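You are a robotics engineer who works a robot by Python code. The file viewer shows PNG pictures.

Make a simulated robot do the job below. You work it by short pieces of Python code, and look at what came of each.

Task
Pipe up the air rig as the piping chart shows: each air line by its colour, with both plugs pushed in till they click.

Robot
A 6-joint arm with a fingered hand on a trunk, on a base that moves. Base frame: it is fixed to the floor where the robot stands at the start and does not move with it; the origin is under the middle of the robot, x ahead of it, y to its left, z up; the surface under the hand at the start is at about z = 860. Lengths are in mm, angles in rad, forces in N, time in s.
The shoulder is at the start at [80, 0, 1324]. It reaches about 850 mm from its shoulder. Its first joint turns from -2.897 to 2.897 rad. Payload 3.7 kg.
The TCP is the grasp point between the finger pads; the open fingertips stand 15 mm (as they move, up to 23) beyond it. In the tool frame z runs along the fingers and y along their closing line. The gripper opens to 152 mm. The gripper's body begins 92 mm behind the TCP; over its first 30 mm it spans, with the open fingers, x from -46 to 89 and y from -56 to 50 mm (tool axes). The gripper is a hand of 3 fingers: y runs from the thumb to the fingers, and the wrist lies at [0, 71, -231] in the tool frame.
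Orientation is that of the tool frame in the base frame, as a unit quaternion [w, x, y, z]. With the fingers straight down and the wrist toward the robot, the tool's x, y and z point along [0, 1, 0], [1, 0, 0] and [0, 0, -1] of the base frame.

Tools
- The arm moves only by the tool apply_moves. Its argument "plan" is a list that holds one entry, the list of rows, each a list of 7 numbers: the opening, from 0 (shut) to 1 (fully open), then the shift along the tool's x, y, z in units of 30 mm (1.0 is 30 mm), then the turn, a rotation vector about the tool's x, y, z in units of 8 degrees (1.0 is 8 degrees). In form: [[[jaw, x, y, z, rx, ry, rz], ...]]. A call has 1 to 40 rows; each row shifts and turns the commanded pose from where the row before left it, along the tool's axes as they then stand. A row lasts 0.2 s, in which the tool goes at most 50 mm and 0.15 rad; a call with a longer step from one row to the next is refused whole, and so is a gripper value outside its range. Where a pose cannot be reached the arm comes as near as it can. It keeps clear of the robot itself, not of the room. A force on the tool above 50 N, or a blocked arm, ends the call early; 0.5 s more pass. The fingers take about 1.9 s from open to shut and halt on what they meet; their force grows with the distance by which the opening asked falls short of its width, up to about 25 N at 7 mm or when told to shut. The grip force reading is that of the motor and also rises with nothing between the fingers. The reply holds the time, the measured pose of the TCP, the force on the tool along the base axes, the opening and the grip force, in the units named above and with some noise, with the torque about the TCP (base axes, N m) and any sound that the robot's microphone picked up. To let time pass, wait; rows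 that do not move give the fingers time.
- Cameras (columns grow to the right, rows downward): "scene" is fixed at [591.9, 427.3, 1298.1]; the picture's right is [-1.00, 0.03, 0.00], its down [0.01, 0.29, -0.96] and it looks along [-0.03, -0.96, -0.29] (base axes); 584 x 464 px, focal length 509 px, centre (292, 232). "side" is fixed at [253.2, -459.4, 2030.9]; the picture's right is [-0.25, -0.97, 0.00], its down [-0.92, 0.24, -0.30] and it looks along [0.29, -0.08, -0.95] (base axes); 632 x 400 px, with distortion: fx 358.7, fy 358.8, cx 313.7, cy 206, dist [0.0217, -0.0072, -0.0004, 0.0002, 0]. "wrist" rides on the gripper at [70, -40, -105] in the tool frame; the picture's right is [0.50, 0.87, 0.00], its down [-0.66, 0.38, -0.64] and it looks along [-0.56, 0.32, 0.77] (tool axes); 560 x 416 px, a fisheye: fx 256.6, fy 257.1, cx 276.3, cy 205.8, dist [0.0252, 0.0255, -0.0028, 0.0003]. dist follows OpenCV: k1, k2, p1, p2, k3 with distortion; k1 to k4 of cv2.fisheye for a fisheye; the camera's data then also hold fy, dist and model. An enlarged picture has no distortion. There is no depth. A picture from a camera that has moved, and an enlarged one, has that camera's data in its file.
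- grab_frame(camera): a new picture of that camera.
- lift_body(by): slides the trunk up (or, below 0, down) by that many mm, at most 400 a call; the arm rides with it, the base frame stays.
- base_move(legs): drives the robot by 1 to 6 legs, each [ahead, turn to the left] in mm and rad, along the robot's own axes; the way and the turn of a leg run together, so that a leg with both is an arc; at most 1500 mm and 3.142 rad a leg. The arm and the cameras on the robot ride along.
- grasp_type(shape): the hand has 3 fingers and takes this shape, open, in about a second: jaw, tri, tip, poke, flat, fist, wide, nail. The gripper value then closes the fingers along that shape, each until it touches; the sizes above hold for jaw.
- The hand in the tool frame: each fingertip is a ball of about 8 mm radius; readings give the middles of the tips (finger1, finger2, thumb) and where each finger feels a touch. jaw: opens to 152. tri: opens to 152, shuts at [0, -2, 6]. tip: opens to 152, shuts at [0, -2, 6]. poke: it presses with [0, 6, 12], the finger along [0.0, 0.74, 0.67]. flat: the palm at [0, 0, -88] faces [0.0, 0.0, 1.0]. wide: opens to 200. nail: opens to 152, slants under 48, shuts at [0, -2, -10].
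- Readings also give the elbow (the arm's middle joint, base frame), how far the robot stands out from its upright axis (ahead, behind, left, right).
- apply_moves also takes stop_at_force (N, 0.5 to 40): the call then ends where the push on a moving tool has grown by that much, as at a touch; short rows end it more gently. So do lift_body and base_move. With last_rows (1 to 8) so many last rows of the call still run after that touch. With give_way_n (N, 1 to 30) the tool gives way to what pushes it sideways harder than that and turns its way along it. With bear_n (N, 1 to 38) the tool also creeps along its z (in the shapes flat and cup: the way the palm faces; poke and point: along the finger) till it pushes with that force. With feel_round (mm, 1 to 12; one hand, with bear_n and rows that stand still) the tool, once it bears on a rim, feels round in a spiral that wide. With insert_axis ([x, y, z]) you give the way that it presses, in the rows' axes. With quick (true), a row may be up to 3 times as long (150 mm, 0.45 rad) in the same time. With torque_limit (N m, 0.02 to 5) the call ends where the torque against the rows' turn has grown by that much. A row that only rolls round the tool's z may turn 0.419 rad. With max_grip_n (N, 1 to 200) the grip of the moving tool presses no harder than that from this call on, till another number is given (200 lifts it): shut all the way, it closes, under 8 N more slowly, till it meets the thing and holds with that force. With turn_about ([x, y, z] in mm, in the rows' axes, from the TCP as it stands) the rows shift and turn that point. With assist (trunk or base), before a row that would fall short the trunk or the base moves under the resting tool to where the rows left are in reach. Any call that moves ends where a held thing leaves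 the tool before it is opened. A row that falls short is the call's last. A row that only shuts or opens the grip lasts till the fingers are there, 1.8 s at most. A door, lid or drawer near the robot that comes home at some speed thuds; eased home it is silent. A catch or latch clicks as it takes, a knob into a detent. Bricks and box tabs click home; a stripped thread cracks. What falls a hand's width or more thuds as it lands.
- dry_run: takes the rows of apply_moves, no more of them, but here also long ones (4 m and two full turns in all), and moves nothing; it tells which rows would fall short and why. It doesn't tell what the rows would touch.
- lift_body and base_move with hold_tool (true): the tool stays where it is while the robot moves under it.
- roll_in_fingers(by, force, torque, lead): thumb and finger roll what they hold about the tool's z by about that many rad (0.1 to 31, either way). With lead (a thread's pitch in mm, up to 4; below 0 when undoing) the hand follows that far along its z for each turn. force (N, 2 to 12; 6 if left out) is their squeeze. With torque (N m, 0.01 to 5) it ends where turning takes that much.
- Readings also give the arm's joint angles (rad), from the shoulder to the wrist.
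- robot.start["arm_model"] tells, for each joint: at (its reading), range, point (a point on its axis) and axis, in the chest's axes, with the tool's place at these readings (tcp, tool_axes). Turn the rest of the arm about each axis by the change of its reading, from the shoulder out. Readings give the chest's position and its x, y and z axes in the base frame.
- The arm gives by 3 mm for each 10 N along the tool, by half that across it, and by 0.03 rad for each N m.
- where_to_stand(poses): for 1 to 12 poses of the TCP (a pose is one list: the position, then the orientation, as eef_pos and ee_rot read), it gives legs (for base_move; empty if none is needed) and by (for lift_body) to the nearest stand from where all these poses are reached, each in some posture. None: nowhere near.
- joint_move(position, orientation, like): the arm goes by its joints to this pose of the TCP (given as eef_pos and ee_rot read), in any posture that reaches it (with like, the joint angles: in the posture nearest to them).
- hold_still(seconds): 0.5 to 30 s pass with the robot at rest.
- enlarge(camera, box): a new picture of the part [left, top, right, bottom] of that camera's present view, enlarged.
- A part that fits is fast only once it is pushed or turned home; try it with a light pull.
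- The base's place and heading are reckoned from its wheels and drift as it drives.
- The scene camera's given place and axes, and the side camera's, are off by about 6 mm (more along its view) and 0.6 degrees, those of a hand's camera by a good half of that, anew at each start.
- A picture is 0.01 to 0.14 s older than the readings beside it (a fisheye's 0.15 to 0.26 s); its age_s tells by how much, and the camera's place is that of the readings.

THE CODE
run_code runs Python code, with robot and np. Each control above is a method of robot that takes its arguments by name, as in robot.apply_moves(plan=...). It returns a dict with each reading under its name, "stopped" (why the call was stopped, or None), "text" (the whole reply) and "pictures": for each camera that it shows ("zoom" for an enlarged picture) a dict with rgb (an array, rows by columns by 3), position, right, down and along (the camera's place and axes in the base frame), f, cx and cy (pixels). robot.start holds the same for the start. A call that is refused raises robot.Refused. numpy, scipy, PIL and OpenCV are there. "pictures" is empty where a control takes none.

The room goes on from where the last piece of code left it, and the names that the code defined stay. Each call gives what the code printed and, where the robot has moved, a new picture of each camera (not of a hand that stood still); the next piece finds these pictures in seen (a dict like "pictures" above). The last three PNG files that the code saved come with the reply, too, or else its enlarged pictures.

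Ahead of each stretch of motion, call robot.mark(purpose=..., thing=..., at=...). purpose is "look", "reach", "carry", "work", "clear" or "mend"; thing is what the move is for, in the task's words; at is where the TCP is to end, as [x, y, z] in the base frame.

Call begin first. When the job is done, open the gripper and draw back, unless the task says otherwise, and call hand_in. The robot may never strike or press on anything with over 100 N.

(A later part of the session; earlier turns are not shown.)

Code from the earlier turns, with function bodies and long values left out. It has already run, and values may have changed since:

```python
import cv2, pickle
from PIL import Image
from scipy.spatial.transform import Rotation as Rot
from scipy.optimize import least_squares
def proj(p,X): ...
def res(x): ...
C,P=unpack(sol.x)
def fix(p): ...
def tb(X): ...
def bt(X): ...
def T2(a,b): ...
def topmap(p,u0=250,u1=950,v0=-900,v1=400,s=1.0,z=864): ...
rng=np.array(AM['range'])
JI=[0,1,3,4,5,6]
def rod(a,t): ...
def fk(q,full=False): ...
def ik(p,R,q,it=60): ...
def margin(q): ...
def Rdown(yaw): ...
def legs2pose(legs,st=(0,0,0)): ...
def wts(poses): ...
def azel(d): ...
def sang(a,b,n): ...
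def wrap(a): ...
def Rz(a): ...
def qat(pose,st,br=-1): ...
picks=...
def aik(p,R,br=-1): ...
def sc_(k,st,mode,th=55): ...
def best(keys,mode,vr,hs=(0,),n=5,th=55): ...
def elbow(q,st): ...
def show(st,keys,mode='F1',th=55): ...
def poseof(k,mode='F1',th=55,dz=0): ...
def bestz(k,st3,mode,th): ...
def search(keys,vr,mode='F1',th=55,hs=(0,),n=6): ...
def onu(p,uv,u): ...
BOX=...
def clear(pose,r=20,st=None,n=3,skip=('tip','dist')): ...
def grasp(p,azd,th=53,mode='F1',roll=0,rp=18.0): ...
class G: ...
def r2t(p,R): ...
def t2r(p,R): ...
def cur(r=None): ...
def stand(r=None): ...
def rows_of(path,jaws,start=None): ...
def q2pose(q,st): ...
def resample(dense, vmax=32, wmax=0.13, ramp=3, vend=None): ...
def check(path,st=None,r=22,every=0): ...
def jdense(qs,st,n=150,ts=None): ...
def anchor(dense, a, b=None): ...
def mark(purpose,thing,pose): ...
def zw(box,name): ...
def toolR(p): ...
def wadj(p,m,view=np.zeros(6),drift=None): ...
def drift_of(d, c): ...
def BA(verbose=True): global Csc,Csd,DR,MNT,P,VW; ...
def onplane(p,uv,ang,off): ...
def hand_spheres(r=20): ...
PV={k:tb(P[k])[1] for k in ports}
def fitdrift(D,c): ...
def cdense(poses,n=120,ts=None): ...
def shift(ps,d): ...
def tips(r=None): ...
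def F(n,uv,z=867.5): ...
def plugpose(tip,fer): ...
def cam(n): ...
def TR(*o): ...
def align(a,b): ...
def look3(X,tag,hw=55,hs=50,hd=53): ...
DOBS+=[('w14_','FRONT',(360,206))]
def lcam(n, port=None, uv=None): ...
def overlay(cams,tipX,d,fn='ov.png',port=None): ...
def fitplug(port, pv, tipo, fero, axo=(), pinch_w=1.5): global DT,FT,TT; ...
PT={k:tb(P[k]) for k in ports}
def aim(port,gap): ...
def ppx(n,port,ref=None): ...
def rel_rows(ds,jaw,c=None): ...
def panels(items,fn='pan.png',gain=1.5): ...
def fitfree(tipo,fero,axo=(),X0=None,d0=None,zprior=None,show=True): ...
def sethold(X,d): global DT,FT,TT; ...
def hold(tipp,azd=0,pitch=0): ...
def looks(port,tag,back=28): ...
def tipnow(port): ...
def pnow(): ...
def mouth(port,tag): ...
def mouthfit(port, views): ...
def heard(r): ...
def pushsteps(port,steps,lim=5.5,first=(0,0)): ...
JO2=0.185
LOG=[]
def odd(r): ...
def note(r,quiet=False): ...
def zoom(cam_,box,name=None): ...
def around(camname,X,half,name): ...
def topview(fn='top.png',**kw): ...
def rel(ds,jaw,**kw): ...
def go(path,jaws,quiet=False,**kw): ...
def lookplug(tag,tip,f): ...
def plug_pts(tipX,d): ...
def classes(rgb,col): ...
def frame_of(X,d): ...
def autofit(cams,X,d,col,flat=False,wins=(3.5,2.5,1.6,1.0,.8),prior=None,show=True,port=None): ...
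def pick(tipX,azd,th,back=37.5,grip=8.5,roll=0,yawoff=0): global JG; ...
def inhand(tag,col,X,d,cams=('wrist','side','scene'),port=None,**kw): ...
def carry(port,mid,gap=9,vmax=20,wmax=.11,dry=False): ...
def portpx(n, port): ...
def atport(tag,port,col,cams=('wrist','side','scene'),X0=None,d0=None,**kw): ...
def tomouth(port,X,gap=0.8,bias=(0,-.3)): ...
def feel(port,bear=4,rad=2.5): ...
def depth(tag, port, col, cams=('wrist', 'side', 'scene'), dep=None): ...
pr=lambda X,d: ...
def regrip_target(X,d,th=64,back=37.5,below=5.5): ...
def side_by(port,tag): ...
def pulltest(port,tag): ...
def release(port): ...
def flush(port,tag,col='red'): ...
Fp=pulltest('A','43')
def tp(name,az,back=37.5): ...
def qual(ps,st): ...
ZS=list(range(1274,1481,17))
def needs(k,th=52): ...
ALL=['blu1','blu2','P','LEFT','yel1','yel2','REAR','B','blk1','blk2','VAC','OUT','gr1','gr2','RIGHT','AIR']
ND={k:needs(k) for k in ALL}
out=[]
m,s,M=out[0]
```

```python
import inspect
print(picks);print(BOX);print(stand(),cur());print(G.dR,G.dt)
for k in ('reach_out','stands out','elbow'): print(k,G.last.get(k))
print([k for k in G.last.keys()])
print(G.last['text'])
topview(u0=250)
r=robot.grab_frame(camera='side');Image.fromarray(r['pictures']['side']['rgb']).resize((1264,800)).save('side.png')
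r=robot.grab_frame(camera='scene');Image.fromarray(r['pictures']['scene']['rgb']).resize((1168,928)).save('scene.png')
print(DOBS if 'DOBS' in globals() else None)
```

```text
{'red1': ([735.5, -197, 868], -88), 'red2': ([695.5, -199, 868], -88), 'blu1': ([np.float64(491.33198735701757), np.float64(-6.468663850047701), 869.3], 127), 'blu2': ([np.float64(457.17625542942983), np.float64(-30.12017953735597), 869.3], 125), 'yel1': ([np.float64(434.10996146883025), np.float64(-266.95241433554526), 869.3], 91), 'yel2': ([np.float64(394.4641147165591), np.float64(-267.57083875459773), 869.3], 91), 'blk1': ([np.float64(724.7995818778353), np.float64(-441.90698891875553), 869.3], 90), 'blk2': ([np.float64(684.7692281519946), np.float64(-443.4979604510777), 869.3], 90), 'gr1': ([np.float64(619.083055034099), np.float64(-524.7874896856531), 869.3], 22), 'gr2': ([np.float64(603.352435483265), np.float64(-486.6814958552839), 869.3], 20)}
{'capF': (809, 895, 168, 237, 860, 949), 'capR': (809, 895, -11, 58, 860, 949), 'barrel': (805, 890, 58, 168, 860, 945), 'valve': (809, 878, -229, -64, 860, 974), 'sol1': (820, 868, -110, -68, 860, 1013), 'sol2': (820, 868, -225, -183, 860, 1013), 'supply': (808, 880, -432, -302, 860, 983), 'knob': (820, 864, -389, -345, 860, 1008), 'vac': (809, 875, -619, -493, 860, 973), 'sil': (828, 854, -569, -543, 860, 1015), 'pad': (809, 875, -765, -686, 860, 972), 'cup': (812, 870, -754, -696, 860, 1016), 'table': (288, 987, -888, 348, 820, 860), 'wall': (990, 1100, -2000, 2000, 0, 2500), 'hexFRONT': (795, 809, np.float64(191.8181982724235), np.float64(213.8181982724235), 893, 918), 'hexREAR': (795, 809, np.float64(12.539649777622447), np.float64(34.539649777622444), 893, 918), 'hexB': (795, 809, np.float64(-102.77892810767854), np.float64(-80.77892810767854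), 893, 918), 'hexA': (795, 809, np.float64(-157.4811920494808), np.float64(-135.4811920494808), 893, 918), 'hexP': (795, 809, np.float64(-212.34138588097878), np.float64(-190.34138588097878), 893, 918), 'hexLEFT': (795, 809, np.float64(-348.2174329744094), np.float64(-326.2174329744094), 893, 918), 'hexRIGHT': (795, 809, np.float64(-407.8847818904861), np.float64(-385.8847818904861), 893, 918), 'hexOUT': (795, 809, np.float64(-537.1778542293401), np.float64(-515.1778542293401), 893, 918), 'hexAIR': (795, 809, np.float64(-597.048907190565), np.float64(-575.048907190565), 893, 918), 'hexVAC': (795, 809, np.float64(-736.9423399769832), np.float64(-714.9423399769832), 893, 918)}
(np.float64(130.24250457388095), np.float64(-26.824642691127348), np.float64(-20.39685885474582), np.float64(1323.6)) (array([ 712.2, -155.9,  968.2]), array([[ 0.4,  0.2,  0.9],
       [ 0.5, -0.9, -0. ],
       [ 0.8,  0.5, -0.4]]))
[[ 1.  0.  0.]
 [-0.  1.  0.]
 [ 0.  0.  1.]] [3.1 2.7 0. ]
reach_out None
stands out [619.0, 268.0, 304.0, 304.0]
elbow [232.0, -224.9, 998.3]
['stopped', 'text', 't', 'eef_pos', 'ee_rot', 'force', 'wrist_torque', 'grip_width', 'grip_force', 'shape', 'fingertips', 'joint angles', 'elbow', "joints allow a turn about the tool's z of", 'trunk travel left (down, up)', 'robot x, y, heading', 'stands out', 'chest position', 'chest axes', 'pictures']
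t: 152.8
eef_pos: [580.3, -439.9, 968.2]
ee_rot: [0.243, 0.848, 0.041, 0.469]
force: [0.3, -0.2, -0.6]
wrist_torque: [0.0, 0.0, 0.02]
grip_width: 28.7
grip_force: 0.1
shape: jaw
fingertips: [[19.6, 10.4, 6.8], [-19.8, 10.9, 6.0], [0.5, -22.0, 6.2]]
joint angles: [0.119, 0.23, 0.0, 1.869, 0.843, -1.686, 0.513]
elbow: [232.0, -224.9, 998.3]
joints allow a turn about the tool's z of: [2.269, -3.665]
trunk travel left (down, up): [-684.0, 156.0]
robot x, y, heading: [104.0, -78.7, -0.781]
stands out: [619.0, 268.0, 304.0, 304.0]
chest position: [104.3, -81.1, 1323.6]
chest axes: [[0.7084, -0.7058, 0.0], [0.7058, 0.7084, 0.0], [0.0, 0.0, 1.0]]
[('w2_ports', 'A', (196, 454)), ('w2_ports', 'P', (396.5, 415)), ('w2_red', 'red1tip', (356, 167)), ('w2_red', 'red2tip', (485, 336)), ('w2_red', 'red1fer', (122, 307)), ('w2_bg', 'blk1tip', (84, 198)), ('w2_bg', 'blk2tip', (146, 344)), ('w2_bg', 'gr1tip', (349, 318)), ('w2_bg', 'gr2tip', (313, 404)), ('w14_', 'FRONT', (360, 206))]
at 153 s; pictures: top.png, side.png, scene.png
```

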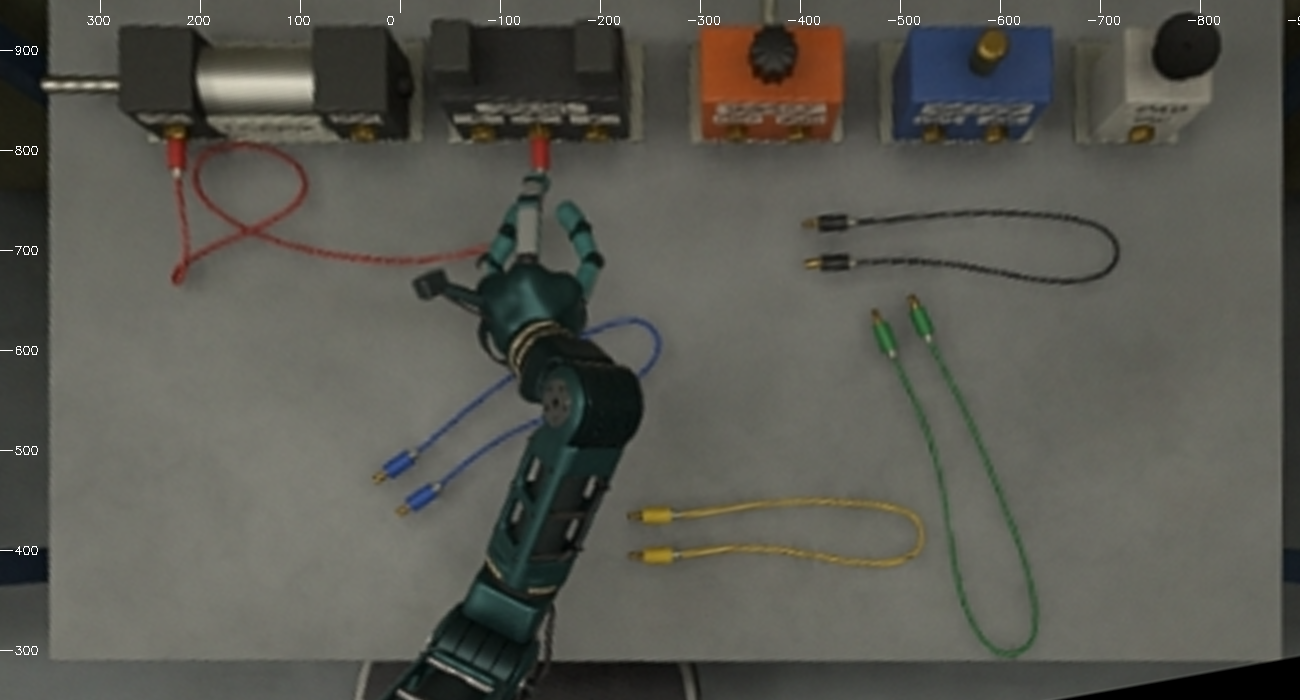

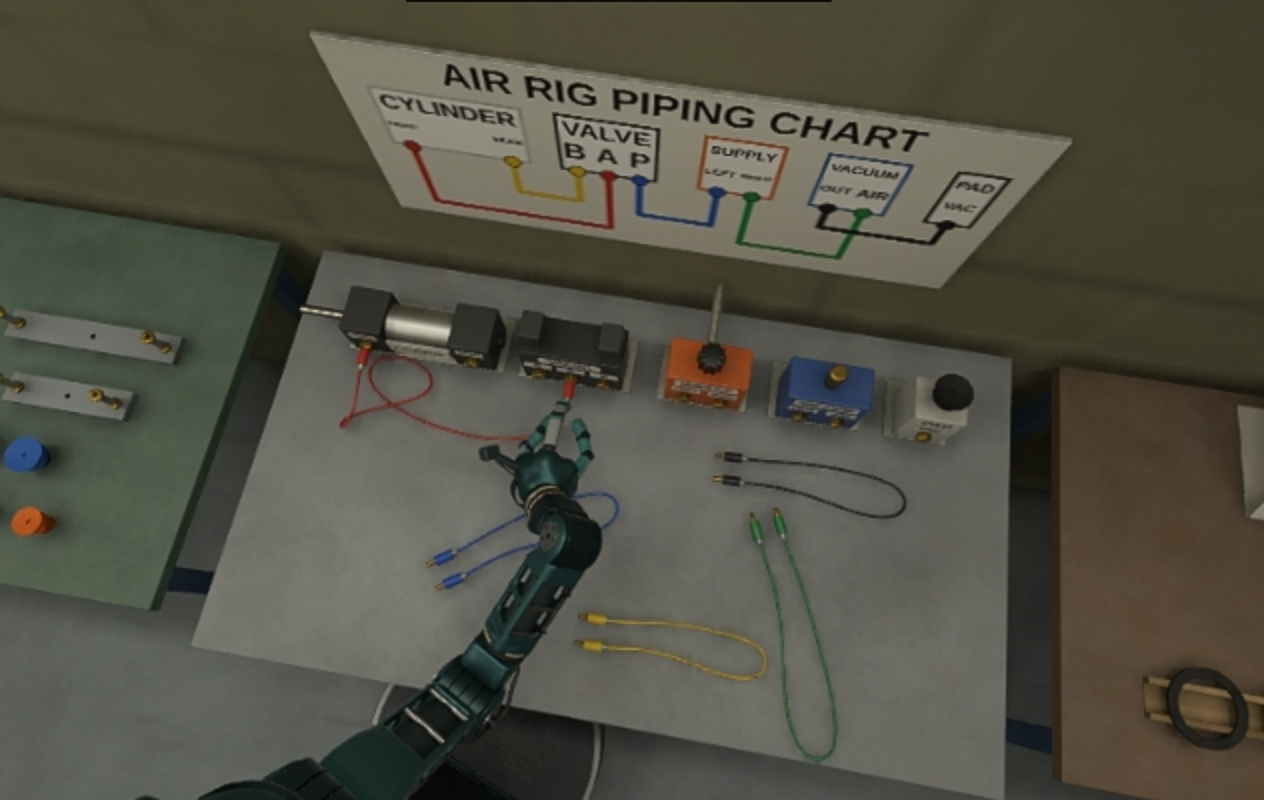

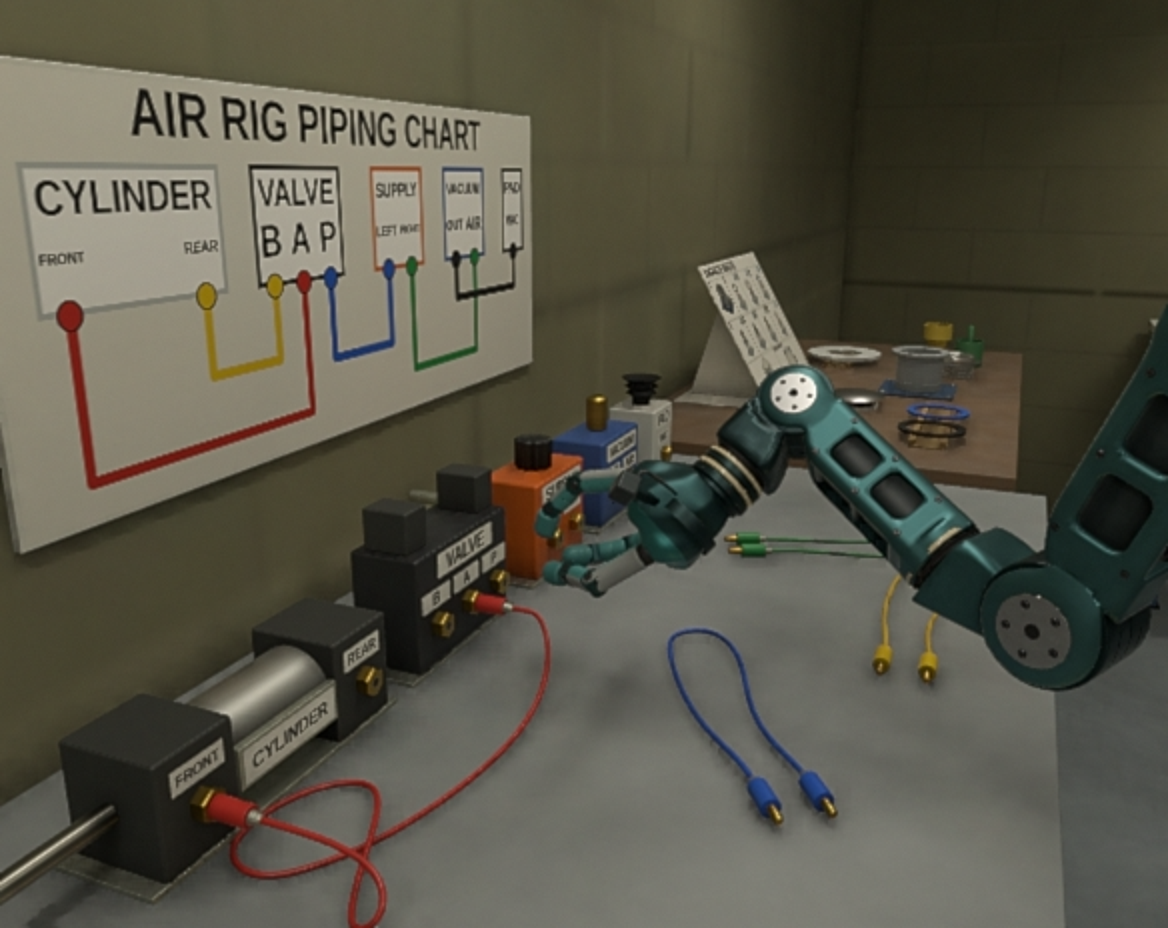

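```python
zs=np.arange(1250,1479,12)
def best(k,st,th=52):
    N=needs(k,th);v=[min(qual(p,st+(z,)) for p in N) for z in zs];i=int(np.argmax(v));ok=[z for z,x in zip(zs,v) if x>3]
    return round(v[i]),(int(min(ok)),int(max(ok))) if ok else None
for st in [(280,-470,0),(260,-490,0),(250,-505,0),(290,-500,0),(220,-505,0)]:
    print(st)
    print('   ',{k:best(k,st) for k in ['blu1','LEFT','blu2','P','yel1','B','yel2','REAR']})
    print('   ',{k:best(k,st) for k in ['blk1','VAC','blk2','OUT','gr1','AIR','gr2','RIGHT']})
print(rng)
```

```text
(280, -470, 0)
    {'blu1': (13, (1394, 1430)), 'LEFT': (16, (1250, 1478)), 'blu2': (16, (1418, 1478)), 'P': (28, (1250, 1478)), 'yel1': (1, None), 'B': (41, (1250, 1478)), 'yel2': (-4, None), 'REAR': (43, (1250, 1394))}
    {'blk1': (2, None), 'VAC': (20, (1382, 1478)), 'blk2': (2, None), 'OUT': (19, (1298, 1478)), 'gr1': (7, (1466, 1478)), 'AIR': (25, (1334, 1478)), 'gr2': (6, (1430, 1478)), 'RIGHT': (14, (1250, 1478))}
(260, -490, 0)
    {'blu1': (9, (1370, 1394)), 'LEFT': (20, (1250, 1478)), 'blu2': (14, (1394, 1454)), 'P': (32, (1250, 1478)), 'yel1': (5, (1442, 1478)), 'B': (42, (1250, 1454)), 'yel2': (0, None), 'REAR': (40, (1250, 1358))}
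    {'blk1': (3, None), 'VAC': (23, (1358, 1478)), 'blk2': (5, (1478, 1478)), 'OUT': (21, (1274, 1478)), 'gr1': (11, (1442, 1478)), 'AIR': (25, (1310, 1478)), 'gr2': (6, (1394, 1478)), 'RIGHT': (18, (1250, 1478))}
(250, -505, 0)
    {'blu1': (8, (1358, 1370)), 'LEFT': (23, (1250, 1478)), 'blu2': (13, (1382, 1430)), 'P': (35, (1250, 1478)), 'yel1': (8, (1430, 1478)), 'B': (42, (1250, 1442)), 'yel2': (2, None), 'REAR': (36, (1250, 1322))}
    {'blk1': (1, None), 'VAC': (24, (1358, 1478)), 'blk2': (5, (1478, 1478)), 'OUT': (22, (1262, 1478)), 'gr1': (12, (1418, 1478)), 'AIR': (26, (1298, 1478)), 'gr2': (6, (1370, 1478)), 'RIGHT': (20, (1250, 1478))}
(290, -500, 0)
    {'blu1': (12, (1370, 1406)), 'LEFT': (16, (1250, 1478)), 'blu2': (18, (1394, 1466)), 'P': (30, (1250, 1478)), 'yel1': (2, None), 'B': (43, (1250, 1466)), 'yel2': (-3, None), 'REAR': (42, (1250, 1358))}
    {'blk1': (3, None), 'VAC': (19, (1382, 1478)), 'blk2': (0, None), 'OUT': (16, (1274, 1478)), 'gr1': (8, (1442, 1478)), 'AIR': (20, (1322, 1478)), 'gr2': (1, None), 'RIGHT': (13, (1250, 1478))}
(220, -505, 0)
    {'blu1': (3, None), 'LEFT': (27, (1250, 1478)), 'blu2': (11, (1382, 1406)), 'P': (38, (1250, 1478)), 'yel1': (9, (1442, 1478)), 'B': (42, (1250, 1430)), 'yel2': (6, (1418, 1478)), 'REAR': (27, (1250, 1298))}
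    {'blk1': (-2, None), 'VAC': (26, (1334, 1478)), 'blk2': (2, None), 'OUT': (26, (1250, 1478)), 'gr1': (16, (1406, 1478)), 'AIR': (30, (1274, 1478)), 'gr2': (10, (1358, 1478)), 'RIGHT': (25, (1250, 1478))}
[[-2.9  2.9]
 [-1.2  2.2]
 [ 0.   0. ]
 [ 0.   2.6]
 [-2.9  2.9]
 [-2.   1. ]
 [-3.   3. ]]
at 153 s; pictures: none, as the robot has not moved
```

```python
for st in [(250,-505,0),(250,-520,0),(265,-520,0)]:
  print(st)
  for k in ['blu1','blu2','yel1','yel2','blk1','blk2','gr1','gr2']:
    s=k
    for th in (48,52,55):
        N=needs(k,th);v=[min(qual(p,st+(z,)) for p in N) for z in zs];i=int(np.argmax(v));q=qat(N[0],st+(zs[i],))
        s+=' | %d z%d m%.0f %s'%(th,zs[i],v[i],None if q is None else np.degrees(q[JI]).round(0).astype(int).tolist())
    print('  ',s)
```

```text
(250, -505, 0)
   blu1 | 48 z1370 m6 [-54, 45, 31, 31, -104, -27] | 52 z1370 m8 [-53, 46, 28, 34, -101, -32] | 55 z1358 m6 [-52, 44, 33, 36, -104, -32]
   blu2 | 48 z1430 m13 [-56, 37, 34, 32, -97, -27] | 52 z1430 m13 [-55, 38, 30, 35, -95, -32] | 55 z1418 m13 [-54, 35, 35, 37, -98, -33]
   yel1 | 48 z1478 m8 [-29, -16, 96, 36, -101, -17] | 52 z1478 m8 [-25, -16, 94, 37, -100, -23] | 55 z1478 m8 [-23, -16, 92, 39, -99, -27]
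   yel2 | 48 z1478 m3 [-36, -21, 100, 38, -96, -12] | 52 z1478 m2 [-31, -22, 97, 39, -95, -19] | 55 z1478 m2 [-28, -22, 95, 41, -95, -24]
   blk1 | 48 z1442 m2 [10, 37, 30, 15, -106, -56] | 52 z1430 m1 [12, 38, 28, 17, -107, -59] | 55 z1418 m-1 [13, 38, 29, 19, -109, -61]
   blk2 | 48 z1478 m4 [12, 30, 36, 14, -104, -58] | 52 z1478 m5 [13, 35, 22, 16, -98, -63] | 55 z1466 m5 [14, 35, 24, 17, -101, -65]
   gr1 | 48 z1478 m13 [37, -11, 92, 37, -100, -13] | 52 z1478 m12 [40, -12, 90, 39, -98, -19] | 55 z1478 m12 [42, -12, 88, 40, -97, -23]
   gr2 | 48 z1478 m7 [30, -18, 97, 39, -93, -7] | 52 z1478 m6 [33, -18, 95, 41, -92, -14] | 55 z1478 m5 [36, -19, 93, 43, -91, -18]
(250, -520, 0)
   blu1 | 48 z1358 m7 [-55, 50, 24, 31, -101, -28] | 52 z1346 m6 [-54, 47, 30, 35, -104, -28] | 55 z1346 m7 [-53, 48, 28, 36, -103, -32]
   blu2 | 48 z1418 m13 [-57, 40, 31, 33, -96, -27] | 52 z1406 m11 [-56, 38, 36, 36, -99, -28] | 55 z1406 m13 [-55, 38, 33, 38, -97, -31]
   yel1 | 48 z1478 m10 [-33, -15, 95, 37, -99, -14] | 52 z1478 m9 [-29, -15, 93, 39, -98, -19] | 55 z1478 m9 [-27, -15, 91, 40, -97, -24]
   yel2 | 48 z1478 m4 [-40, -20, 99, 39, -94, -9] | 52 z1478 m4 [-36, -20, 97, 41, -92, -15] | 55 z1478 m3 [-33, -21, 95, 42, -92, -20]
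   blk1 | 48 z1442 m2 [9, 36, 32, 16, -107, -54] | 52 z1430 m1 [10, 37, 31, 18, -108, -57] | 55 z1418 m-1 [11, 37, 32, 20, -110, -58]
   blk2 | 48 z1478 m4 [10, 29, 37, 15, -105, -56] | 52 z1478 m7 [11, 33, 26, 17, -100, -61] | 55 z1466 m5 [13, 33, 28, 19, -103, -62]
   gr1 | 48 z1478 m12 [34, -13, 93, 38, -98, -11] | 52 z1478 m11 [37, -13, 91, 40, -96, -17] | 55 z1478 m11 [39, -14, 89, 41, -95, -21]
   gr2 | 48 z1478 m5 [25, -19, 98, 40, -90, -4] | 52 z1478 m4 [29, -20, 96, 42, -89, -11] | 55 z1478 m4 [31, -20, 94, 44, -88, -16]
(265, -520, 0)
   blu1 | 48 z1370 m9 [-57, 48, 26, 32, -100, -27] | 52 z1358 m7 [-55, 45, 32, 35, -103, -28] | 55 z1358 m8 [-54, 45, 30, 37, -102, -31]
   blu2 | 48 z1430 m12 [-59, 39, 29, 33, -94, -26] | 52 z1418 m14 [-57, 37, 35, 36, -97, -28] | 55 z1418 m15 [-56, 37, 32, 38, -95, -32]
   yel1 | 48 z1478 m8 [-35, -17, 96, 38, -97, -12] | 52 z1478 m7 [-32, -17, 94, 40, -96, -18] | 55 z1478 m7 [-29, -17, 92, 41, -95, -23]
   yel2 | 48 z1478 m3 [-43, -22, 100, 40, -91, -7] | 52 z1478 m2 [-40, -22, 98, 42, -90, -13] | 55 z1478 m1 [-37, -23, 96, 43, -89, -18]
   blk1 | 48 z1466 m6 [9, 36, 26, 16, -101, -56] | 52 z1454 m5 [10, 37, 25, 18, -102, -59] | 55 z1442 m3 [12, 37, 26, 19, -104, -61]
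   blk2 | 48 z1478 m2 [10, 24, 46, 15, -109, -55] | 52 z1478 m4 [12, 27, 38, 17, -106, -59] | 55 z1478 m6 [13, 30, 30, 18, -102, -63]
   gr1 | 48 z1478 m10 [36, -15, 95, 37, -99, -13] | 52 z1478 m9 [39, -15, 93, 39, -97, -19] | 55 z1478 m9 [42, -15, 91, 40, -97, -24]
   gr2 | 48 z1478 m3 [28, -21, 99, 40, -91, -6] | 52 z1478 m2 [31, -22, 97, 42, -90, -13] | 55 z1478 m2 [34, -22, 95, 43, -89, -18]
at 153 s; pictures: none, as the robot has not moved
```

```python
st0=stand();h0=np.radians(st0[2])
def route(Rarc=122,hm=-88,goal=(255,-510)):
    hm=np.radians(hm);best=None
    def legs(x): return [[0,hm-h0],[x[0],0],[x[1]*(-hm),-hm]]
    s=least_squares(lambda x:np.array(legs2pose(legs(x),(st0[0],st0[1],h0))[:2])-goal,[350,120]);return legs(s.x)
L=route();print(L)
c=shift(cur(),[0,0,46]);s_=(st0[0],st0[1],h0)
for a,t in L:
    for f in np.linspace(0,1,6)[1:]:
        x,y,h=legs2pose([[a*f,t*f]],s_);st=(x,y,np.degrees(h),1370);q=qat(c,st)
        print(np.round(st),None if q is None else np.degrees(q[JI]).round(0),round(qual(c,st)),clear(c,r=22,st=st,n=2),elbow(q,st).round(0) if q is not None else '')
    s_=legs2pose([[a,t]],s_)
print(BA if 'BA' in globals() else None)
```

```text
[[0, np.float64(-1.1798973976751355)], [np.float64(375.5852339438084), 0], [np.float64(171.5862464400745), np.float64(1.53588974175501)]]
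[ 130.  -27.  -34. 1370.] [-10.  13. 107.  47. -95.  31.] 20 [(90.3, 'sol2', 'f1tip'), (91.8, 'valve', 'f1tip')] [ 299. -117. 1046.]
[ 130.  -27.  -47. 1370.] [-26.  14. 106.  46. -93.  33.] 22 [(90.3, 'sol2', 'f1tip'), (91.8, 'valve', 'f1tip')] [ 293. -128. 1048.]
[ 130.  -27.  -61. 1370.] [-42.  16. 103.  45. -91.  34.] 24 [(90.3, 'sol2', 'f1tip'), (91.8, 'valve', 'f1tip')] [ 289. -137. 1051.]
[ 130.  -27.  -74. 1370.] [-57.  18. 100.  44. -89.  34.] 26 [(90.3, 'sol2', 'f1tip'), (91.8, 'valve', 'f1tip')] [ 284. -144. 1056.]
[ 130.  -27.  -88. 1370.] [-72.  21.  96.  43. -87.  34.] 28 [(90.3, 'sol2', 'f1tip'), (91.8, 'valve', 'f1tip')] [ 280. -149. 1063.]
[ 133. -102.  -88. 1370.] [-83.  18. 100.  37. -82.  42.] 33 [(90.3, 'sol2', 'f1tip'), (91.8, 'valve', 'f1tip')] [ 274. -194. 1056.]
[ 135. -177.  -88. 1370.] [-94.  18. 100.  31. -76.  50.] 39 [(90.3, 'sol2', 'f1tip'), (91.8, 'valve', 'f1tip')] [ 275. -243. 1056.]
[ 138. -252.  -88. 1370.] [-105.   20.   97.   23.  -71.   59.] 44 [(90.3, 'sol2', 'f1tip'), (91.8, 'valve', 'f1tip')] [ 283. -289. 1061.]
[ 141. -327.  -88. 1370.] [-115.   24.   91.   16.  -66.   67.] 49 [(90.3, 'sol2', 'f1tip'), (91.8, 'valve', 'f1tip')] [ 295. -331. 1072.]
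[ 143. -402.  -88. 1370.] [-123.   30.   80.    9.  -59.   74.] 41 [(90.3, 'sol2', 'f1tip'), (91.8, 'valve', 'f1tip')] [ 310. -366. 1092.]
[ 150. -436.  -70. 1370.] [-111.   29.   82.    4.  -60.   80.] 48 [(90.3, 'sol2', 'f1tip'), (91.8, 'valve', 'f1tip')] [ 326. -384. 1088.]
[ 166. -466.  -53. 1370.] [-98.  26.  86.  -0. -61.  86.] 49 [(90.3, 'sol2', 'f1tip'), (91.8, 'valve', 'f1tip')] [ 343. -399. 1080.]
[ 191. -490.  -35. 1370.] [-85.  22.  93.  -4. -64.  90.] 47 [(90.3, 'sol2', 'f1tip'), (91.8, 'valve', 'f1tip')] [ 360. -410. 1068.]
[ 221. -505.  -18. 1370.] [-72.  18. 101.  -8. -68.  94.] 43 [(90.3, 'sol2', 'f1tip'), (91.8, 'valve', 'f1tip')] [ 377. -418. 1055.]
[ 255. -510.    0. 1370.] [-58.  12. 109. -10. -71.  97.] 37 [(90.3, 'sol2', 'f1tip'), (91.8, 'valve', 'f1tip')] [ 391. -421. 1043.]
<function BA at 0x7f8a72f16de0>
at 153 s; pictures: none, as the robot has not moved
```

```python
G.thing='blue air line'
L=route(hm=-90.5,goal=(256,-508));L=[[float(a),float(t)] for a,t in L];print(L)
mark('reach','blue air line plug',grasp(picks['blu1'][0],127,52,rp=16))
r=note(robot.lift_body(by=46));print(stand())
r=note(robot.base_move(legs=L,hold_tool=True));print(r['text']);print(stand());G.cmd=None
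```

```text
[[0.0, -1.2235306289749939], [351.2370305362107, 0.0], [203.4859692708924, 1.5795229730548683]]
t 153.9 tcp [ 713.3 -158.  1014. ] F [ 1.1 -0.6  0.3] w 28.7 gf 0.1 q [  7.  13. 107.  48. -97.  29.] touch None
(np.float64(129.68731662142935), np.float64(-26.088594909082875), np.float64(-20.39685885474582), np.float64(1368.8))
t 184.3 tcp [ 721.5 -166.4 1014.2] F [ 0.2  1.1 -1. ] w 28.7 gf 0.1 q [-57.  13. 108.  -9. -70.  95.] touch None
  >> ['cut short: leg 3']
t: 184.3
eef_pos: [584.5, -453.3, 1014.2]
ee_rot: [0.248, 0.849, 0.031, 0.465]
force: [0.6, 0.9, -1.0]
wrist_torque: [-0.04, 0.01, -0.01]
grip_width: 28.7
grip_force: 0.1
shape: jaw
fingertips: [[19.6, 10.4, 6.8], [-19.8, 10.9, 6.0], [0.5, -22.0, 6.2]]
joint angles: [-0.998, 0.223, 0.0, 1.885, -0.152, -1.23, 1.663]
elbow: [174.9, -549.8, 1042.7]
trunk travel left (down, up): [-730.0, 110.0]
robot x, y, heading: [8.6, -570.6, -0.464]
stands out: [487.0, 268.0, 457.0, 304.0]
chest position: [11.0, -567.9, 1368.8]
chest axes: [[0.8926, -0.4509, -0.0001], [0.4509, 0.8926, 0.0], [0.0001, 0.0, 1.0]]
cut short: leg 3
(np.float64(247.19732130001995), np.float64(-508.4891533669246), np.float64(-2.302978980700692), np.float64(1368.8))
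at 184 s; pictures: scene, wrist, side
```

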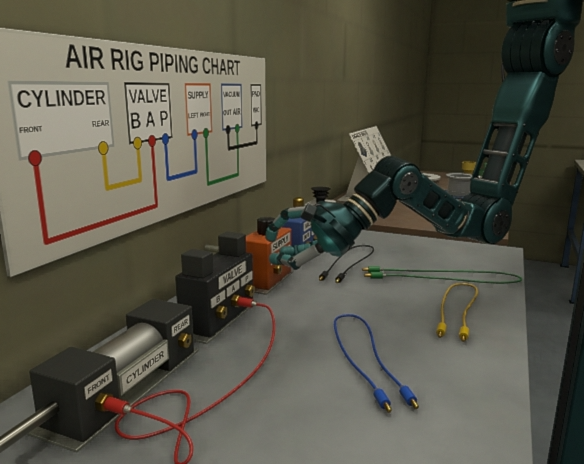

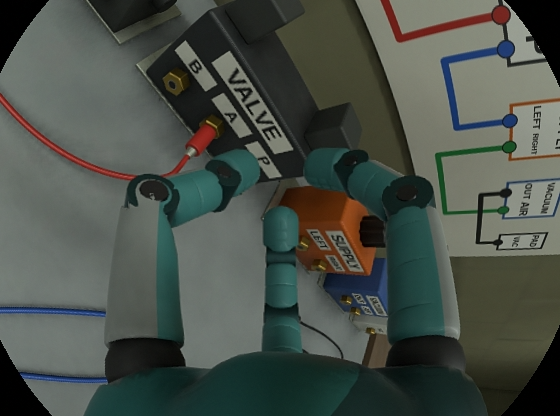

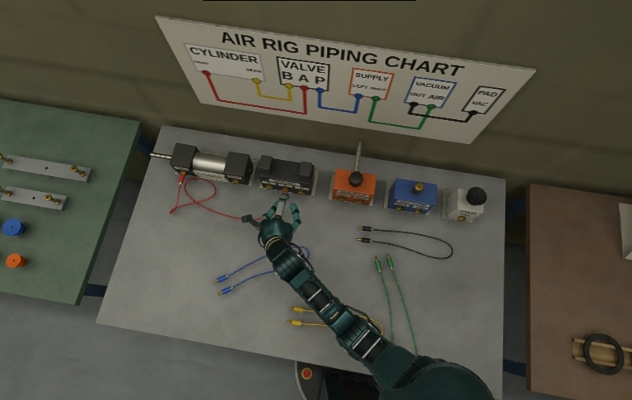

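```python
around('wrist',(PT['B']+PT['A'])/2,70,'w45_a');around('wrist',(PT['LEFT']+PT['RIGHT'])/2,50,'w45_b');around('wrist',PT['AIR'],45,'w45_c')
ims=[]
for n in ('w45_a','w45_b','w45_c'):
    p=cam(n);im=np.ascontiguousarray(p['rgb']).copy()
    for k in PT:
        uv=proj(p,P[k])[0]
        if 0<uv[0]<im.shape[1] and 0<uv[1]<im.shape[0]: cv2.drawMarker(im,tuple(int(round(x)) for x in uv),(0,255,255),cv2.MARKER_CROSS,12,1);print(n,k,uv)
    Image.fromarray(im).save(n+'.png');print(im.shape)
```

```text
w45_a B [258.6 242.2]
w45_a A [395.3 412.5]
w45_a P [499.6 543. ]
(560, 560, 3)
w45_b LEFT [220.2 201.8]
w45_b RIGHT [315.6 321.3]
w45_b OUT [473.1 517.9]
(560, 560, 3)
w45_c RIGHT [59.9  4.7]
w45_c OUT [202.4 182.6]
w45_c AIR [253.7 246.3]
w45_c VAC [349.  364.4]
(560, 560, 3)
at 184 s; pictures: w45_a.png, w45_b.png, w45_c.png
```

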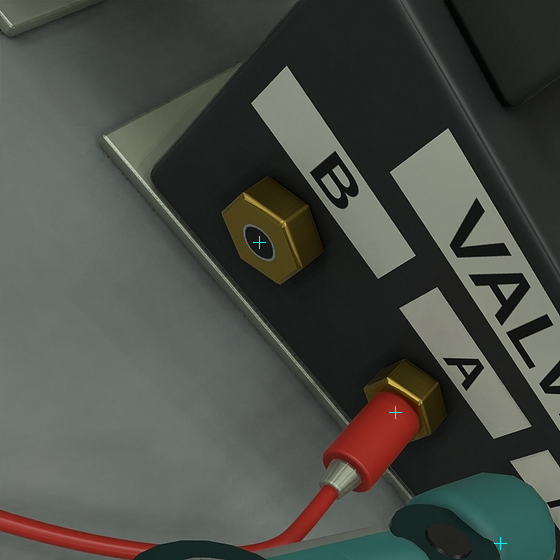

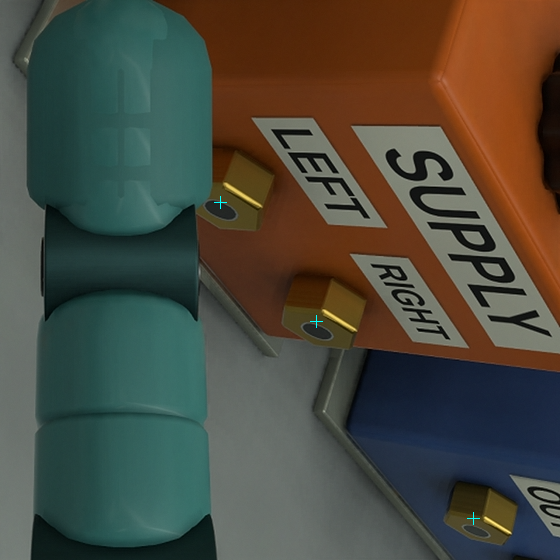

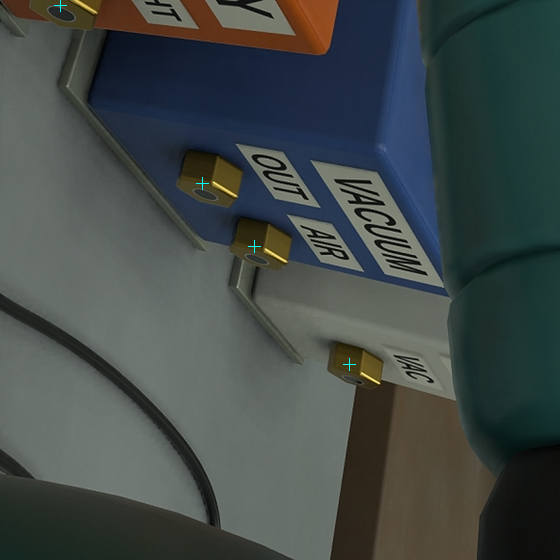

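```python
DOBS=[('w45_a','B',(258.2,242.6)),('w45_b','LEFT',(220.5,208.5)),('w45_b','RIGHT',(317,330.5)),('w45_b','OUT',(475,530)),('w45_c','OUT',(205,193.5)),('w45_c','AIR',(256.5,260)),('w45_c','VAC',(352.5,379))]
CEN=bt([720,-250,0]);fitdrift(DOBS,CEN)
for n,k,uv in DOBS: print(n,k,proj(cam(n),P[k])[0]-uv)
print(stand(),cur()[0])
# fresh measurement of the blue plugs with the fixed cameras
fb=lambda a:np.array([np.cos(np.radians(a)),np.sin(np.radians(a)),0])
Xb1=np.array([468.8,23.5,868]);Xb2=np.array([435.7,.6,868])
around('scene',(Xb1+Xb2)/2-26*fb(126),49,'sc_45');around('side',(Xb1+Xb2)/2-26*fb(126),50,'sd_45')
cs={n:cam(n) for n in ('sc_45','sd_45')}
Xb2,db2=autofit(cs,Xb2,fb(125),'blue',flat=True)
Xb1,db1=autofit(cs,Xb1,fb(127),'blue',flat=True)
```

```text
drift [ 2.1 -1.1] 0.3 cost 2.5 views [([0.0, -0.0, -0.2], [0.18, -0.06, 0.0])]
w45_a B [-2.  -2.3]
w45_b LEFT [-4.4 -0.3]
w45_b RIGHT [-5.3 -1.2]
w45_b OUT [-5.3 -1.3]
w45_c OUT [-5.6 -1.1]
w45_c AIR [-5.6 -3. ]
w45_c VAC [-5.8 -2. ]
(np.float64(251.09050026941065), np.float64(-513.9111579008929), np.float64(-1.800757933003994), np.float64(1368.8)) [ 722.4 -167.7 1014.2]
fit tip [434.9   1.  866.9]  yaw,pitch [124.5   0. ] n [('sc_45', 67), ('sd_45', 79)] med 0.19
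fit tip [468.2  23.7 867. ]  yaw,pitch [124.3   0. ] n [('sc_45', 61), ('sd_45', 78)] med 0.2
at 184 s; pictures: ov.png
```

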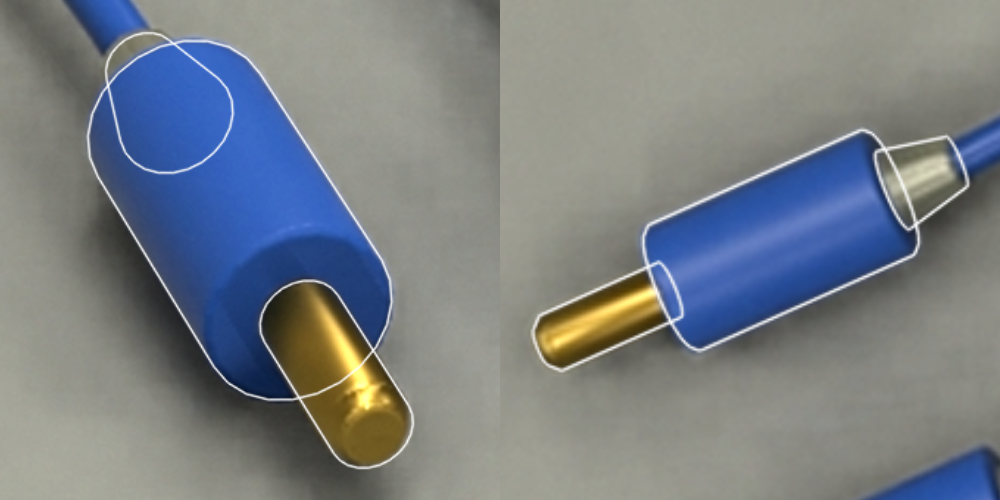

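```python
for r in LOG[-40:]:
    print(r['t'],np.round(tb(r['eef_pos']),1),'F',tb(r.get('mean force',r['force'])).round(1),'w',r['grip_width'],'gf',r['grip_force'],r.get('touch'),r['stopped'],r.get('heard'))
def topick(X,d,th=52,h=30,back=37.5,yawoff=0):
    az=np.degrees(np.arctan2(d[1],d[0]));pin=np.r_[(X-d*back)[:2],869.3];return shift(grasp(pin,az+yawoff,th,rp=16),[0,0,h])
st=stand();c=cur();goal=topick(Xb1,db1)
for z in (1345,1357,1369,1380): print(z,[ (round(qual(p,st[:3]+(z,))),None if qat(p,st[:3]+(z,)) is None else np.degrees(qat(p,st[:3]+(z,))[JI]).round(0).tolist()) for p in (goal,shift(goal,[0,0,-30]))])
q0=qat(c,st);q1=qat(goal,st)
path=resample(anchor(jdense([q0,q1],st),c,goal),vmax=30,wmax=.13);check(path,r=22,every=2)
```

```text
103.7 [771.2 200.9 910.1] F [ 0.4 -0.1 -0.4] w 30.5 gf 0.0 None None None
105.0 [770.  202.2 911.8] F [ 0.1 -0.1  0.9] w 12.8 gf 9.3 [[4.3, 2.6, 8.8], [-10.7, 4.0, 5.5], [-2.2, -10.1, 6.0]] None None
106.2 [768.3 201.  912.7] F [10.8  2.5  2. ] w 11.6 gf 13.8 [[2.8, 1.8, 9.1], [-11.1, 2.7, 6.6], [-2.5, -10.2, 6.2]] None None
107.3 [767.1 202.  911.3] F [-0.6  0.2  0.1] w 20.6 gf 0.0 None None None
112.1 [ 684.6 -205.4  896.6] F [-0.4 -0.8 -0.1] w 27.4 gf 0.1 None None None
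114.3 [ 678.6 -205.   880.6] F [-0.1  0.   0.1] w 24.5 gf 6.8 [None, [-10.5, 1.8, 3.7], [-3.0, -11.5, 6.0]] stopped in row 7: the force on the tool changed by as much as was asked; the commanded pose now lies on the row's line, as far along as the tool got None
115.2 [ 680.1 -205.9  879.3] F [-0.6 -0.4  6.7] w 24.8 gf 1.2 [None, [-38.1, 14.0, -5.4], [-5.2, -20.3, 15.1]] None None
116.2 [ 680.5 -205.3  879.7] F [-0.2  0.3  4.7] w 19.3 gf 11.2 [[1.7, 0.7, 9.4], [-10.7, 2.3, 4.9], [-2.6, -12.2, 5.8]] None None
120.5 [ 745.6 -145.5  914.4] F [0.5 0.4 0.3] w 17.9 gf 4.7 [None, [-11.4, 2.2, 6.7], [-3.7, -12.1, 6.0]] None None
121.8 [ 754.  -149.6  916.8] F [-0.7  0.4 -0.5] w 17.9 gf 5.1 [None, [-11.3, 2.3, 5.9], [-4.0, -11.0, 6.2]] None None
139.7 [ 765.5 -145.6  918.8] F [-1.5  0.1 -0.1] w 16.7 gf 5.0 [None, [-12.7, 1.5, 11.9], [-6.8, -11.4, 5.2]] None None
140.6 [ 764.  -148.1  918.1] F [1.3 0.7 1.4] w 15.1 gf 5.2 [None, [-11.6, 0.6, 12.3], [-5.9, -11.3, 8.2]] None None
142.9 [ 757.2 -148.2  904. ] F [-0.3  0.5  0.8] w 27.3 gf 0.2 None None None
144.6 [ 762.4 -146.5  907.4] F [-0.3  0.3  1.7] w 13.2 gf 18.9 [[8.8, 5.8, 11.6], [-8.8, 4.0, 4.2], [-1.1, -8.8, 4.2]] None None
145.8 [ 767.7 -146.6  910.1] F [-4.   1.2  1.2] w 13.5 gf 19.4 [[6.7, 5.5, 9.3], [-9.7, 4.8, 4.3], [0.0, -8.0, 3.8]] None None
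147.5 [ 775.5 -146.4  908.1] F [-16.9   1.7   5.4] w 14.5 gf 19.1 [[10.0, 5.4, 11.0], [-8.8, 5.7, 3.9], [-1.2, -7.5, 3.6]] None snap
148.8 [ 774.3 -146.4  908. ] F [1.3 1.4 2.5] w 14.1 gf 19.0 [[7.8, 6.3, 11.2], [-9.0, 4.3, 3.4], [0.6, -8.3, 4.7]] None None
149.9 [ 773.9 -146.5  908.2] F [8.  2.4 1. ] w 14.1 gf 18.5 [[7.9, 5.2, 10.7], [-9.1, 5.2, 4.1], [0.1, -7.7, 3.9]] None None
151.2 [ 774.  -148.8  909.2] F [0.2 0.4 0.3] w 28.3 gf 0.1 None None None
152.8 [ 711.  -157.1  968.2] F [ 0.4 -0.1 -0.6] w 28.7 gf 0.1 None None None
153.9 [ 712.2 -159.2 1014. ] F [ 1.1 -0.6  0.3] w 28.7 gf 0.1 None None None
184.3 [ 720.4 -167.6 1014.2] F [ 0.2  1.1 -1. ] w 28.7 gf 0.1 None None None
1345 [(1, [-56.0, 40.0, 52.0, 39.0, -114.0, -17.0]), (7, [-56.0, 42.0, 42.0, 37.0, -108.0, -22.0])]
1357 [(3, [-56.0, 40.0, 48.0, 38.0, -112.0, -19.0]), (10, [-56.0, 43.0, 37.0, 36.0, -105.0, -25.0])]
1369 [(6, [-56.0, 41.0, 44.0, 37.0, -109.0, -21.0]), (13, [-56.0, 45.0, 30.0, 35.0, -101.0, -28.0])]
1380 [(9, [-56.0, 42.0, 40.0, 36.0, -106.0, -23.0]), (-99, None)]
OUT OF REACH [8, 9, 10, 11, 12, 13, 14, 15, 16, 17, 18, 19, 20, 21, 22, 23, 24]
at 184 s; pictures: none, as the robot has not moved
```

```python
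print(np.degrees(q0),np.degrees(q1))
D=jdense([q0,q1],st,n=9)
for p in D: 
    q=qat(p,st);print(p[0].round(0),None if q is None else np.degrees(q[JI]).round(0))
print(c[0],goal[0])
```

```text
[-57.3  12.9   0.  108.   -8.9 -70.7  95.5] [-167.7  -15.2    0.   127.7   63.5 -109.2  128.7]
[  590. -1009.  1033.] [ -57.   13.  108.   -9. -115.   95.]
[ 706. -892. 1005.] [ -71.    9.  110.    0. -120.   98.]
[ 779. -749.  985.] [ -85.    6.  113.    9. -125.  101.]
[ 804. -598.  971.] [ -99.    2.  115.   18. -130.  104.]
[ 783. -453.  964.] [-113.   -1.  118.   27. -134.  107.]
[ 722. -329.  963.] [-126.   -5.  120. -144. -139.  -68.]
[ 631. -236.  967.] [-140.   -8.  123. -135. -144.  -62.]
[ 525. -179.  974.] [-154.  -12.  125. -126. -149.  -57.]
[ 415. -160.  985.] [-168.  -15.  128. -117. -154.  -52.]
[ 722.4 -167.7 1014.2] [489.2  -7.1 909.3]
at 184 s; pictures: none, as the robot has not moved
```

```python
import dis,types
am=robot.start['arm_model'];print(type(am),am if not isinstance(am,dict) else {k:(v if k!='joints' else '...') for k,v in am.items()})
def gnames(code):
    s={i.argval for i in dis.get_instructions(code) if i.opname=='LOAD_GLOBAL'}
    for c_ in code.co_consts:
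        if isinstance(c_,types.CodeType): s|=gnames(c_)
    return s
used={}
for n_,f_ in list(globals().items()):
    if isinstance(f_,types.FunctionType) and f_.__globals__ is globals():
        for g_ in gnames(f_.__code__): used.setdefault(g_,[]).append(n_)
mine='n f e r k zs best st N v i q s th st0 h0 route L c s_ a t x y h ims p im uv DOBS CEN fb Xb1 Xb2 cs db1 db2 topick goal z q0 q1 D am'.split()
print({m:used[m] for m in mine if m in used})
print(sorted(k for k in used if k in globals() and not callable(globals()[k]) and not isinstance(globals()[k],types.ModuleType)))
```

```text
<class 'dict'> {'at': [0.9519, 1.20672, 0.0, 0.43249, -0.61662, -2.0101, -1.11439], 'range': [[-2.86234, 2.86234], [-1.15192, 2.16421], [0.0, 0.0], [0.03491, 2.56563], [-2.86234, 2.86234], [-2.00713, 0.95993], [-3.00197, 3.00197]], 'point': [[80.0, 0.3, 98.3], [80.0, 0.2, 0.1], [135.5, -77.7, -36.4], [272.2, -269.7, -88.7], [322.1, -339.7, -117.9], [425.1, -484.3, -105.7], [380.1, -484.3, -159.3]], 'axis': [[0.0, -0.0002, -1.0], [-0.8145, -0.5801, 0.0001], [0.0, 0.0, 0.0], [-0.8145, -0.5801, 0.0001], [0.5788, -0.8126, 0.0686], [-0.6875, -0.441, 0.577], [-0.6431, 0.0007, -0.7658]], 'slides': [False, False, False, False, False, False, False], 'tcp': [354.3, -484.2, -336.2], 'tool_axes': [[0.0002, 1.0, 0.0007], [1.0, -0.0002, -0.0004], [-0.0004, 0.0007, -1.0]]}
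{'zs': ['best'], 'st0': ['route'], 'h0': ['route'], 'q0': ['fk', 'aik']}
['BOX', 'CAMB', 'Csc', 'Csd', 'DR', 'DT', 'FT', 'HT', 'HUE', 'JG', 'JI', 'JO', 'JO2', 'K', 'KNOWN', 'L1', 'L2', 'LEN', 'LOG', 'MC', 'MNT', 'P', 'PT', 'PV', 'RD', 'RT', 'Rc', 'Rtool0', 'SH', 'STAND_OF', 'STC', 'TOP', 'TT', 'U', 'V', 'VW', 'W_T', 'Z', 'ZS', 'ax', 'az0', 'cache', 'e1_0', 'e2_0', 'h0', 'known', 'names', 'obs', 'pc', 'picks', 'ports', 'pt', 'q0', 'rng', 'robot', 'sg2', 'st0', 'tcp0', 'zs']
at 184 s; pictures: none, as the robot has not moved
```

```python
q0=np.array(am['at'],float)
for r_ in (LOG[-1],LOG[-5],LOG[-20],LOG[10]):
    if 'joint angles' not in r_: continue
    sd_=stand(r_);p_,R_=q2pose(np.array(r_['joint angles']),sd_);c_=cur(r_);print(p_-c_[0],Rot.from_matrix(R_.T@c_[1]).magnitude().round(4),np.degrees(qat(c_,sd_)-r_['joint angles']).round(1))
def reachpath(goal,mids=(),vmax=30,wmax=.13,r=22,every=2,ts=None,start=None):
    st=stand();c=start or cur();qs=[qat(p,st) for p in [c]+list(mids)+[goal]]
    path=resample(anchor(jdense(qs,st,ts=ts),c,goal),vmax=vmax,wmax=wmax);check(path,r=r,every=every);return path
goal=topick(Xb1,db1);path=reachpath(goal)
```

```text
Traceback (most recent call last):
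  File "code114", line 4, in <module>
    sd_=stand(r_);p_,R_=q2pose(np.array(r_['joint angles']),sd_);c_=cur(r_);print(p_-c_[0],Rot.from_matrix(R_.T@c_[1]).magnitude().round(4),np.degrees(qat(c_,sd_)-r_['joint angles']).round(1))
                                                                                           ^^^^^^^^^^^^^^^^^^^^^^^^^^^^^^^^^^^^^^^^^^^^^
AttributeError: 'float' object has no attribute 'round'
at 184 s; pictures: none, as the robot has not moved
```

```python
for r_ in (LOG[-1],LOG[-5],LOG[-20],LOG[10]):
    if 'joint angles' not in r_: continue
    sd_=stand(r_);p_,R_=q2pose(np.array(r_['joint angles']),sd_);c_=cur(r_);print(p_-c_[0],round(Rot.from_matrix(R_.T@c_[1]).magnitude(),4),np.degrees(qat(c_,sd_)-r_['joint angles']).round(1))
def reachpath(goal,mids=(),vmax=30,wmax=.13,r=22,every=2,ts=None,start=None):
    st=stand();c=start or cur();qs=[qat(p,st) for p in [c]+list(mids)+[goal]]
    path=resample(anchor(jdense(qs,st,ts=ts),c,goal),vmax=vmax,wmax=wmax);check(path,r=r,every=every);return path
goal=topick(Xb1,db1);path=reachpath(goal)
```

```text
[ 0.5 -0.3 -0.8] 0.0017 [-0.1  0.1  0.   0.  -0.2 -0.2  0.2]
[0.5 0.8 1. ] 0.0006 [ 0.1 -0.   0.  -0.2  0.1  0.  -0.2]
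[1.5 0.6 2.2] 0.0021 [-0.  -0.3  0.   0.   0.   0.1 -0. ]
[ 0.9 -0.9  1.4] 0.0016 [-0.1 -0.2  0.   0.1 -0.1  0.1  0.1]
rows 21 qmin [ -57.   13.   44.   -8. -109.  -21.] qmax [-56.  41. 107.  37. -71.  94.] max dq 6.4 margin 5.8 clear (2.0, 'table', 'thdj') 13
   0 [ 722.6 -163.8 1010.4] [-57.  13. 107.  -8. -71.  94.] (77.8, 'sol2', 'f1tip')
   2 [ 721.8 -144.2  991.6] [-57.  16. 102.  -5. -74.  85.] (71.6, 'valve', 'f1tip')
   4 [ 715.7 -116.3  965. ] [-57.  19.  95.   0. -78.  72.] (71.3, 'valve', 'f1tip')
   6 [702.9 -89.1 939.2] [-57.  22.  88.   5. -83.  59.] (52.0, 'table', 'thdj')
   8 [682.7 -64.  915.4] [-57.  25.  81.  10. -87.  46.] (30.0, 'table', 'thdj')
   10 [655.1 -42.4 895.9] [-57.  28.  74.  15. -91.  34.] (13.5, 'table', 'thdj')
   12 [621.2 -25.3 882.8] [-56.  31.  68.  20. -95.  21.] (3.9, 'table', 'thdj')
   14 [582.7 -13.4 878.3] [-56.  34.  61.  25. -99.   8.] (2.3, 'table', 'thdj')
   16 [542.1  -7.1 884.1] [ -56.   37.   54.   30. -104.   -4.] (9.6, 'table', 'thdj')
   18 [505.2  -6.1 899.2] [ -56.   40.   47.   35. -107.  -16.] (24.4, 'table', 'thdj')
   20 [489.2  -7.1 909.3] [ -56.   41.   44.   37. -109.  -21.] (33.9, 'table', 'thdj')
at 184 s; pictures: none, as the robot has not moved
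```

```python
goal=topick(Xb1,db1)
for m in [grasp([650,-50,950],64,57),grasp([630,-45,945],70,56)]:
    path=reachpath(goal,[m],every=2)
```

```text
rows 20 qmin [ -57.   13.   44.   -7. -109.  -21.] qmax [-45.  41. 108.  43. -71.  93.] max dq 7.7 margin 5.8 clear (33.9, 'table', 'thdj') 19
   0 [ 722.  -164.9 1010. ] [-57.  13. 108.  -7. -71.  93.] (77.8, 'sol2', 'f1tip')
   2 [ 716.5 -147.9  991.9] [-54.  13. 106.   5. -74.  83.] (75.3, 'valve', 'f1tip')
   4 [ 702.  -119.1  975.5] [-50.  14. 104.  19. -78.  69.] (84.5, 'valve', 'f1tip')
   6 [682.7 -89.4 968.7] [-48.  16.  99.  32. -82.  55.] (91.8, 'table', 'f2dj')
   8 [662.4 -63.2 966.6] [-46.  19.  94.  41. -86.  40.] (88.4, 'table', 'f2dj')
   10 [644.7 -45.6 956.4] [-45.  21.  87.  43. -92.  25.] (78.0, 'table', 'thdj')
   12 [619.  -28.6 940.5] [-46.  26.  78.  43. -96.  11.] (60.6, 'table', 'thdj')
   14 [581.6 -13.4 925.7] [ -49.   31.   67.   42. -101.   -2.] (46.3, 'table', 'thdj')
   16 [534.6  -5.3 914.7] [ -52.   36.   55.   40. -106.  -13.] (37.0, 'table', 'thdj')
   18 [497.   -6.2 909.9] [ -55.   40.   46.   38. -109.  -20.] (34.1, 'table', 'thdj')
rows 20 qmin [ -57.   13.   44.   -7. -109.  -21.] qmax [-46.  41. 108.  44. -71.  93.] max dq 7.6 margin 5.8 clear (33.9, 'table', 'thdj') 19
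   0 [ 721.7 -164.9 1009.9] [-57.  13. 108.  -7. -71.  93.] (78.1, 'sol2', 'f1tip')
   2 [ 715.  -148.6  990.6] [-54.  13. 106.   4. -75.  83.] (76.2, 'valve', 'f1tip')
   4 [ 698.9 -121.3  971.8] [-51.  15. 103.  17. -79.  70.] (87.1, 'valve', 'f1tip')
   6 [677.4 -92.8 962.7] [-49.  16. 100.  29. -84.  57.] (86.6, 'table', 'thdj')
   8 [653.8 -66.6 960.8] [-47.  18.  95.  39. -88.  43.] (84.1, 'table', 'f2dj')
   10 [632.2 -46.6 957.3] [-46.  21.  88.  44. -93.  28.] (80.0, 'table', 'f2dj')
   12 [610.3 -32.1 943.7] [-47.  25.  80.  44. -98.  13.] (64.9, 'table', 'thdj')
   14 [576.9 -17.1 930.3] [ -48.   30.   69.   44. -102.   -1.] (51.3, 'table', 'thdj')
   16 [532.9  -7.2 918.3] [ -52.   36.   56.   41. -106.  -13.] (40.5, 'table', 'thdj')
   18 [496.7  -6.4 910.7] [ -55.   40.   46.   38. -109.  -20.] (34.8, 'table', 'thdj')
at 184 s; pictures: none, as the robot has not moved
```

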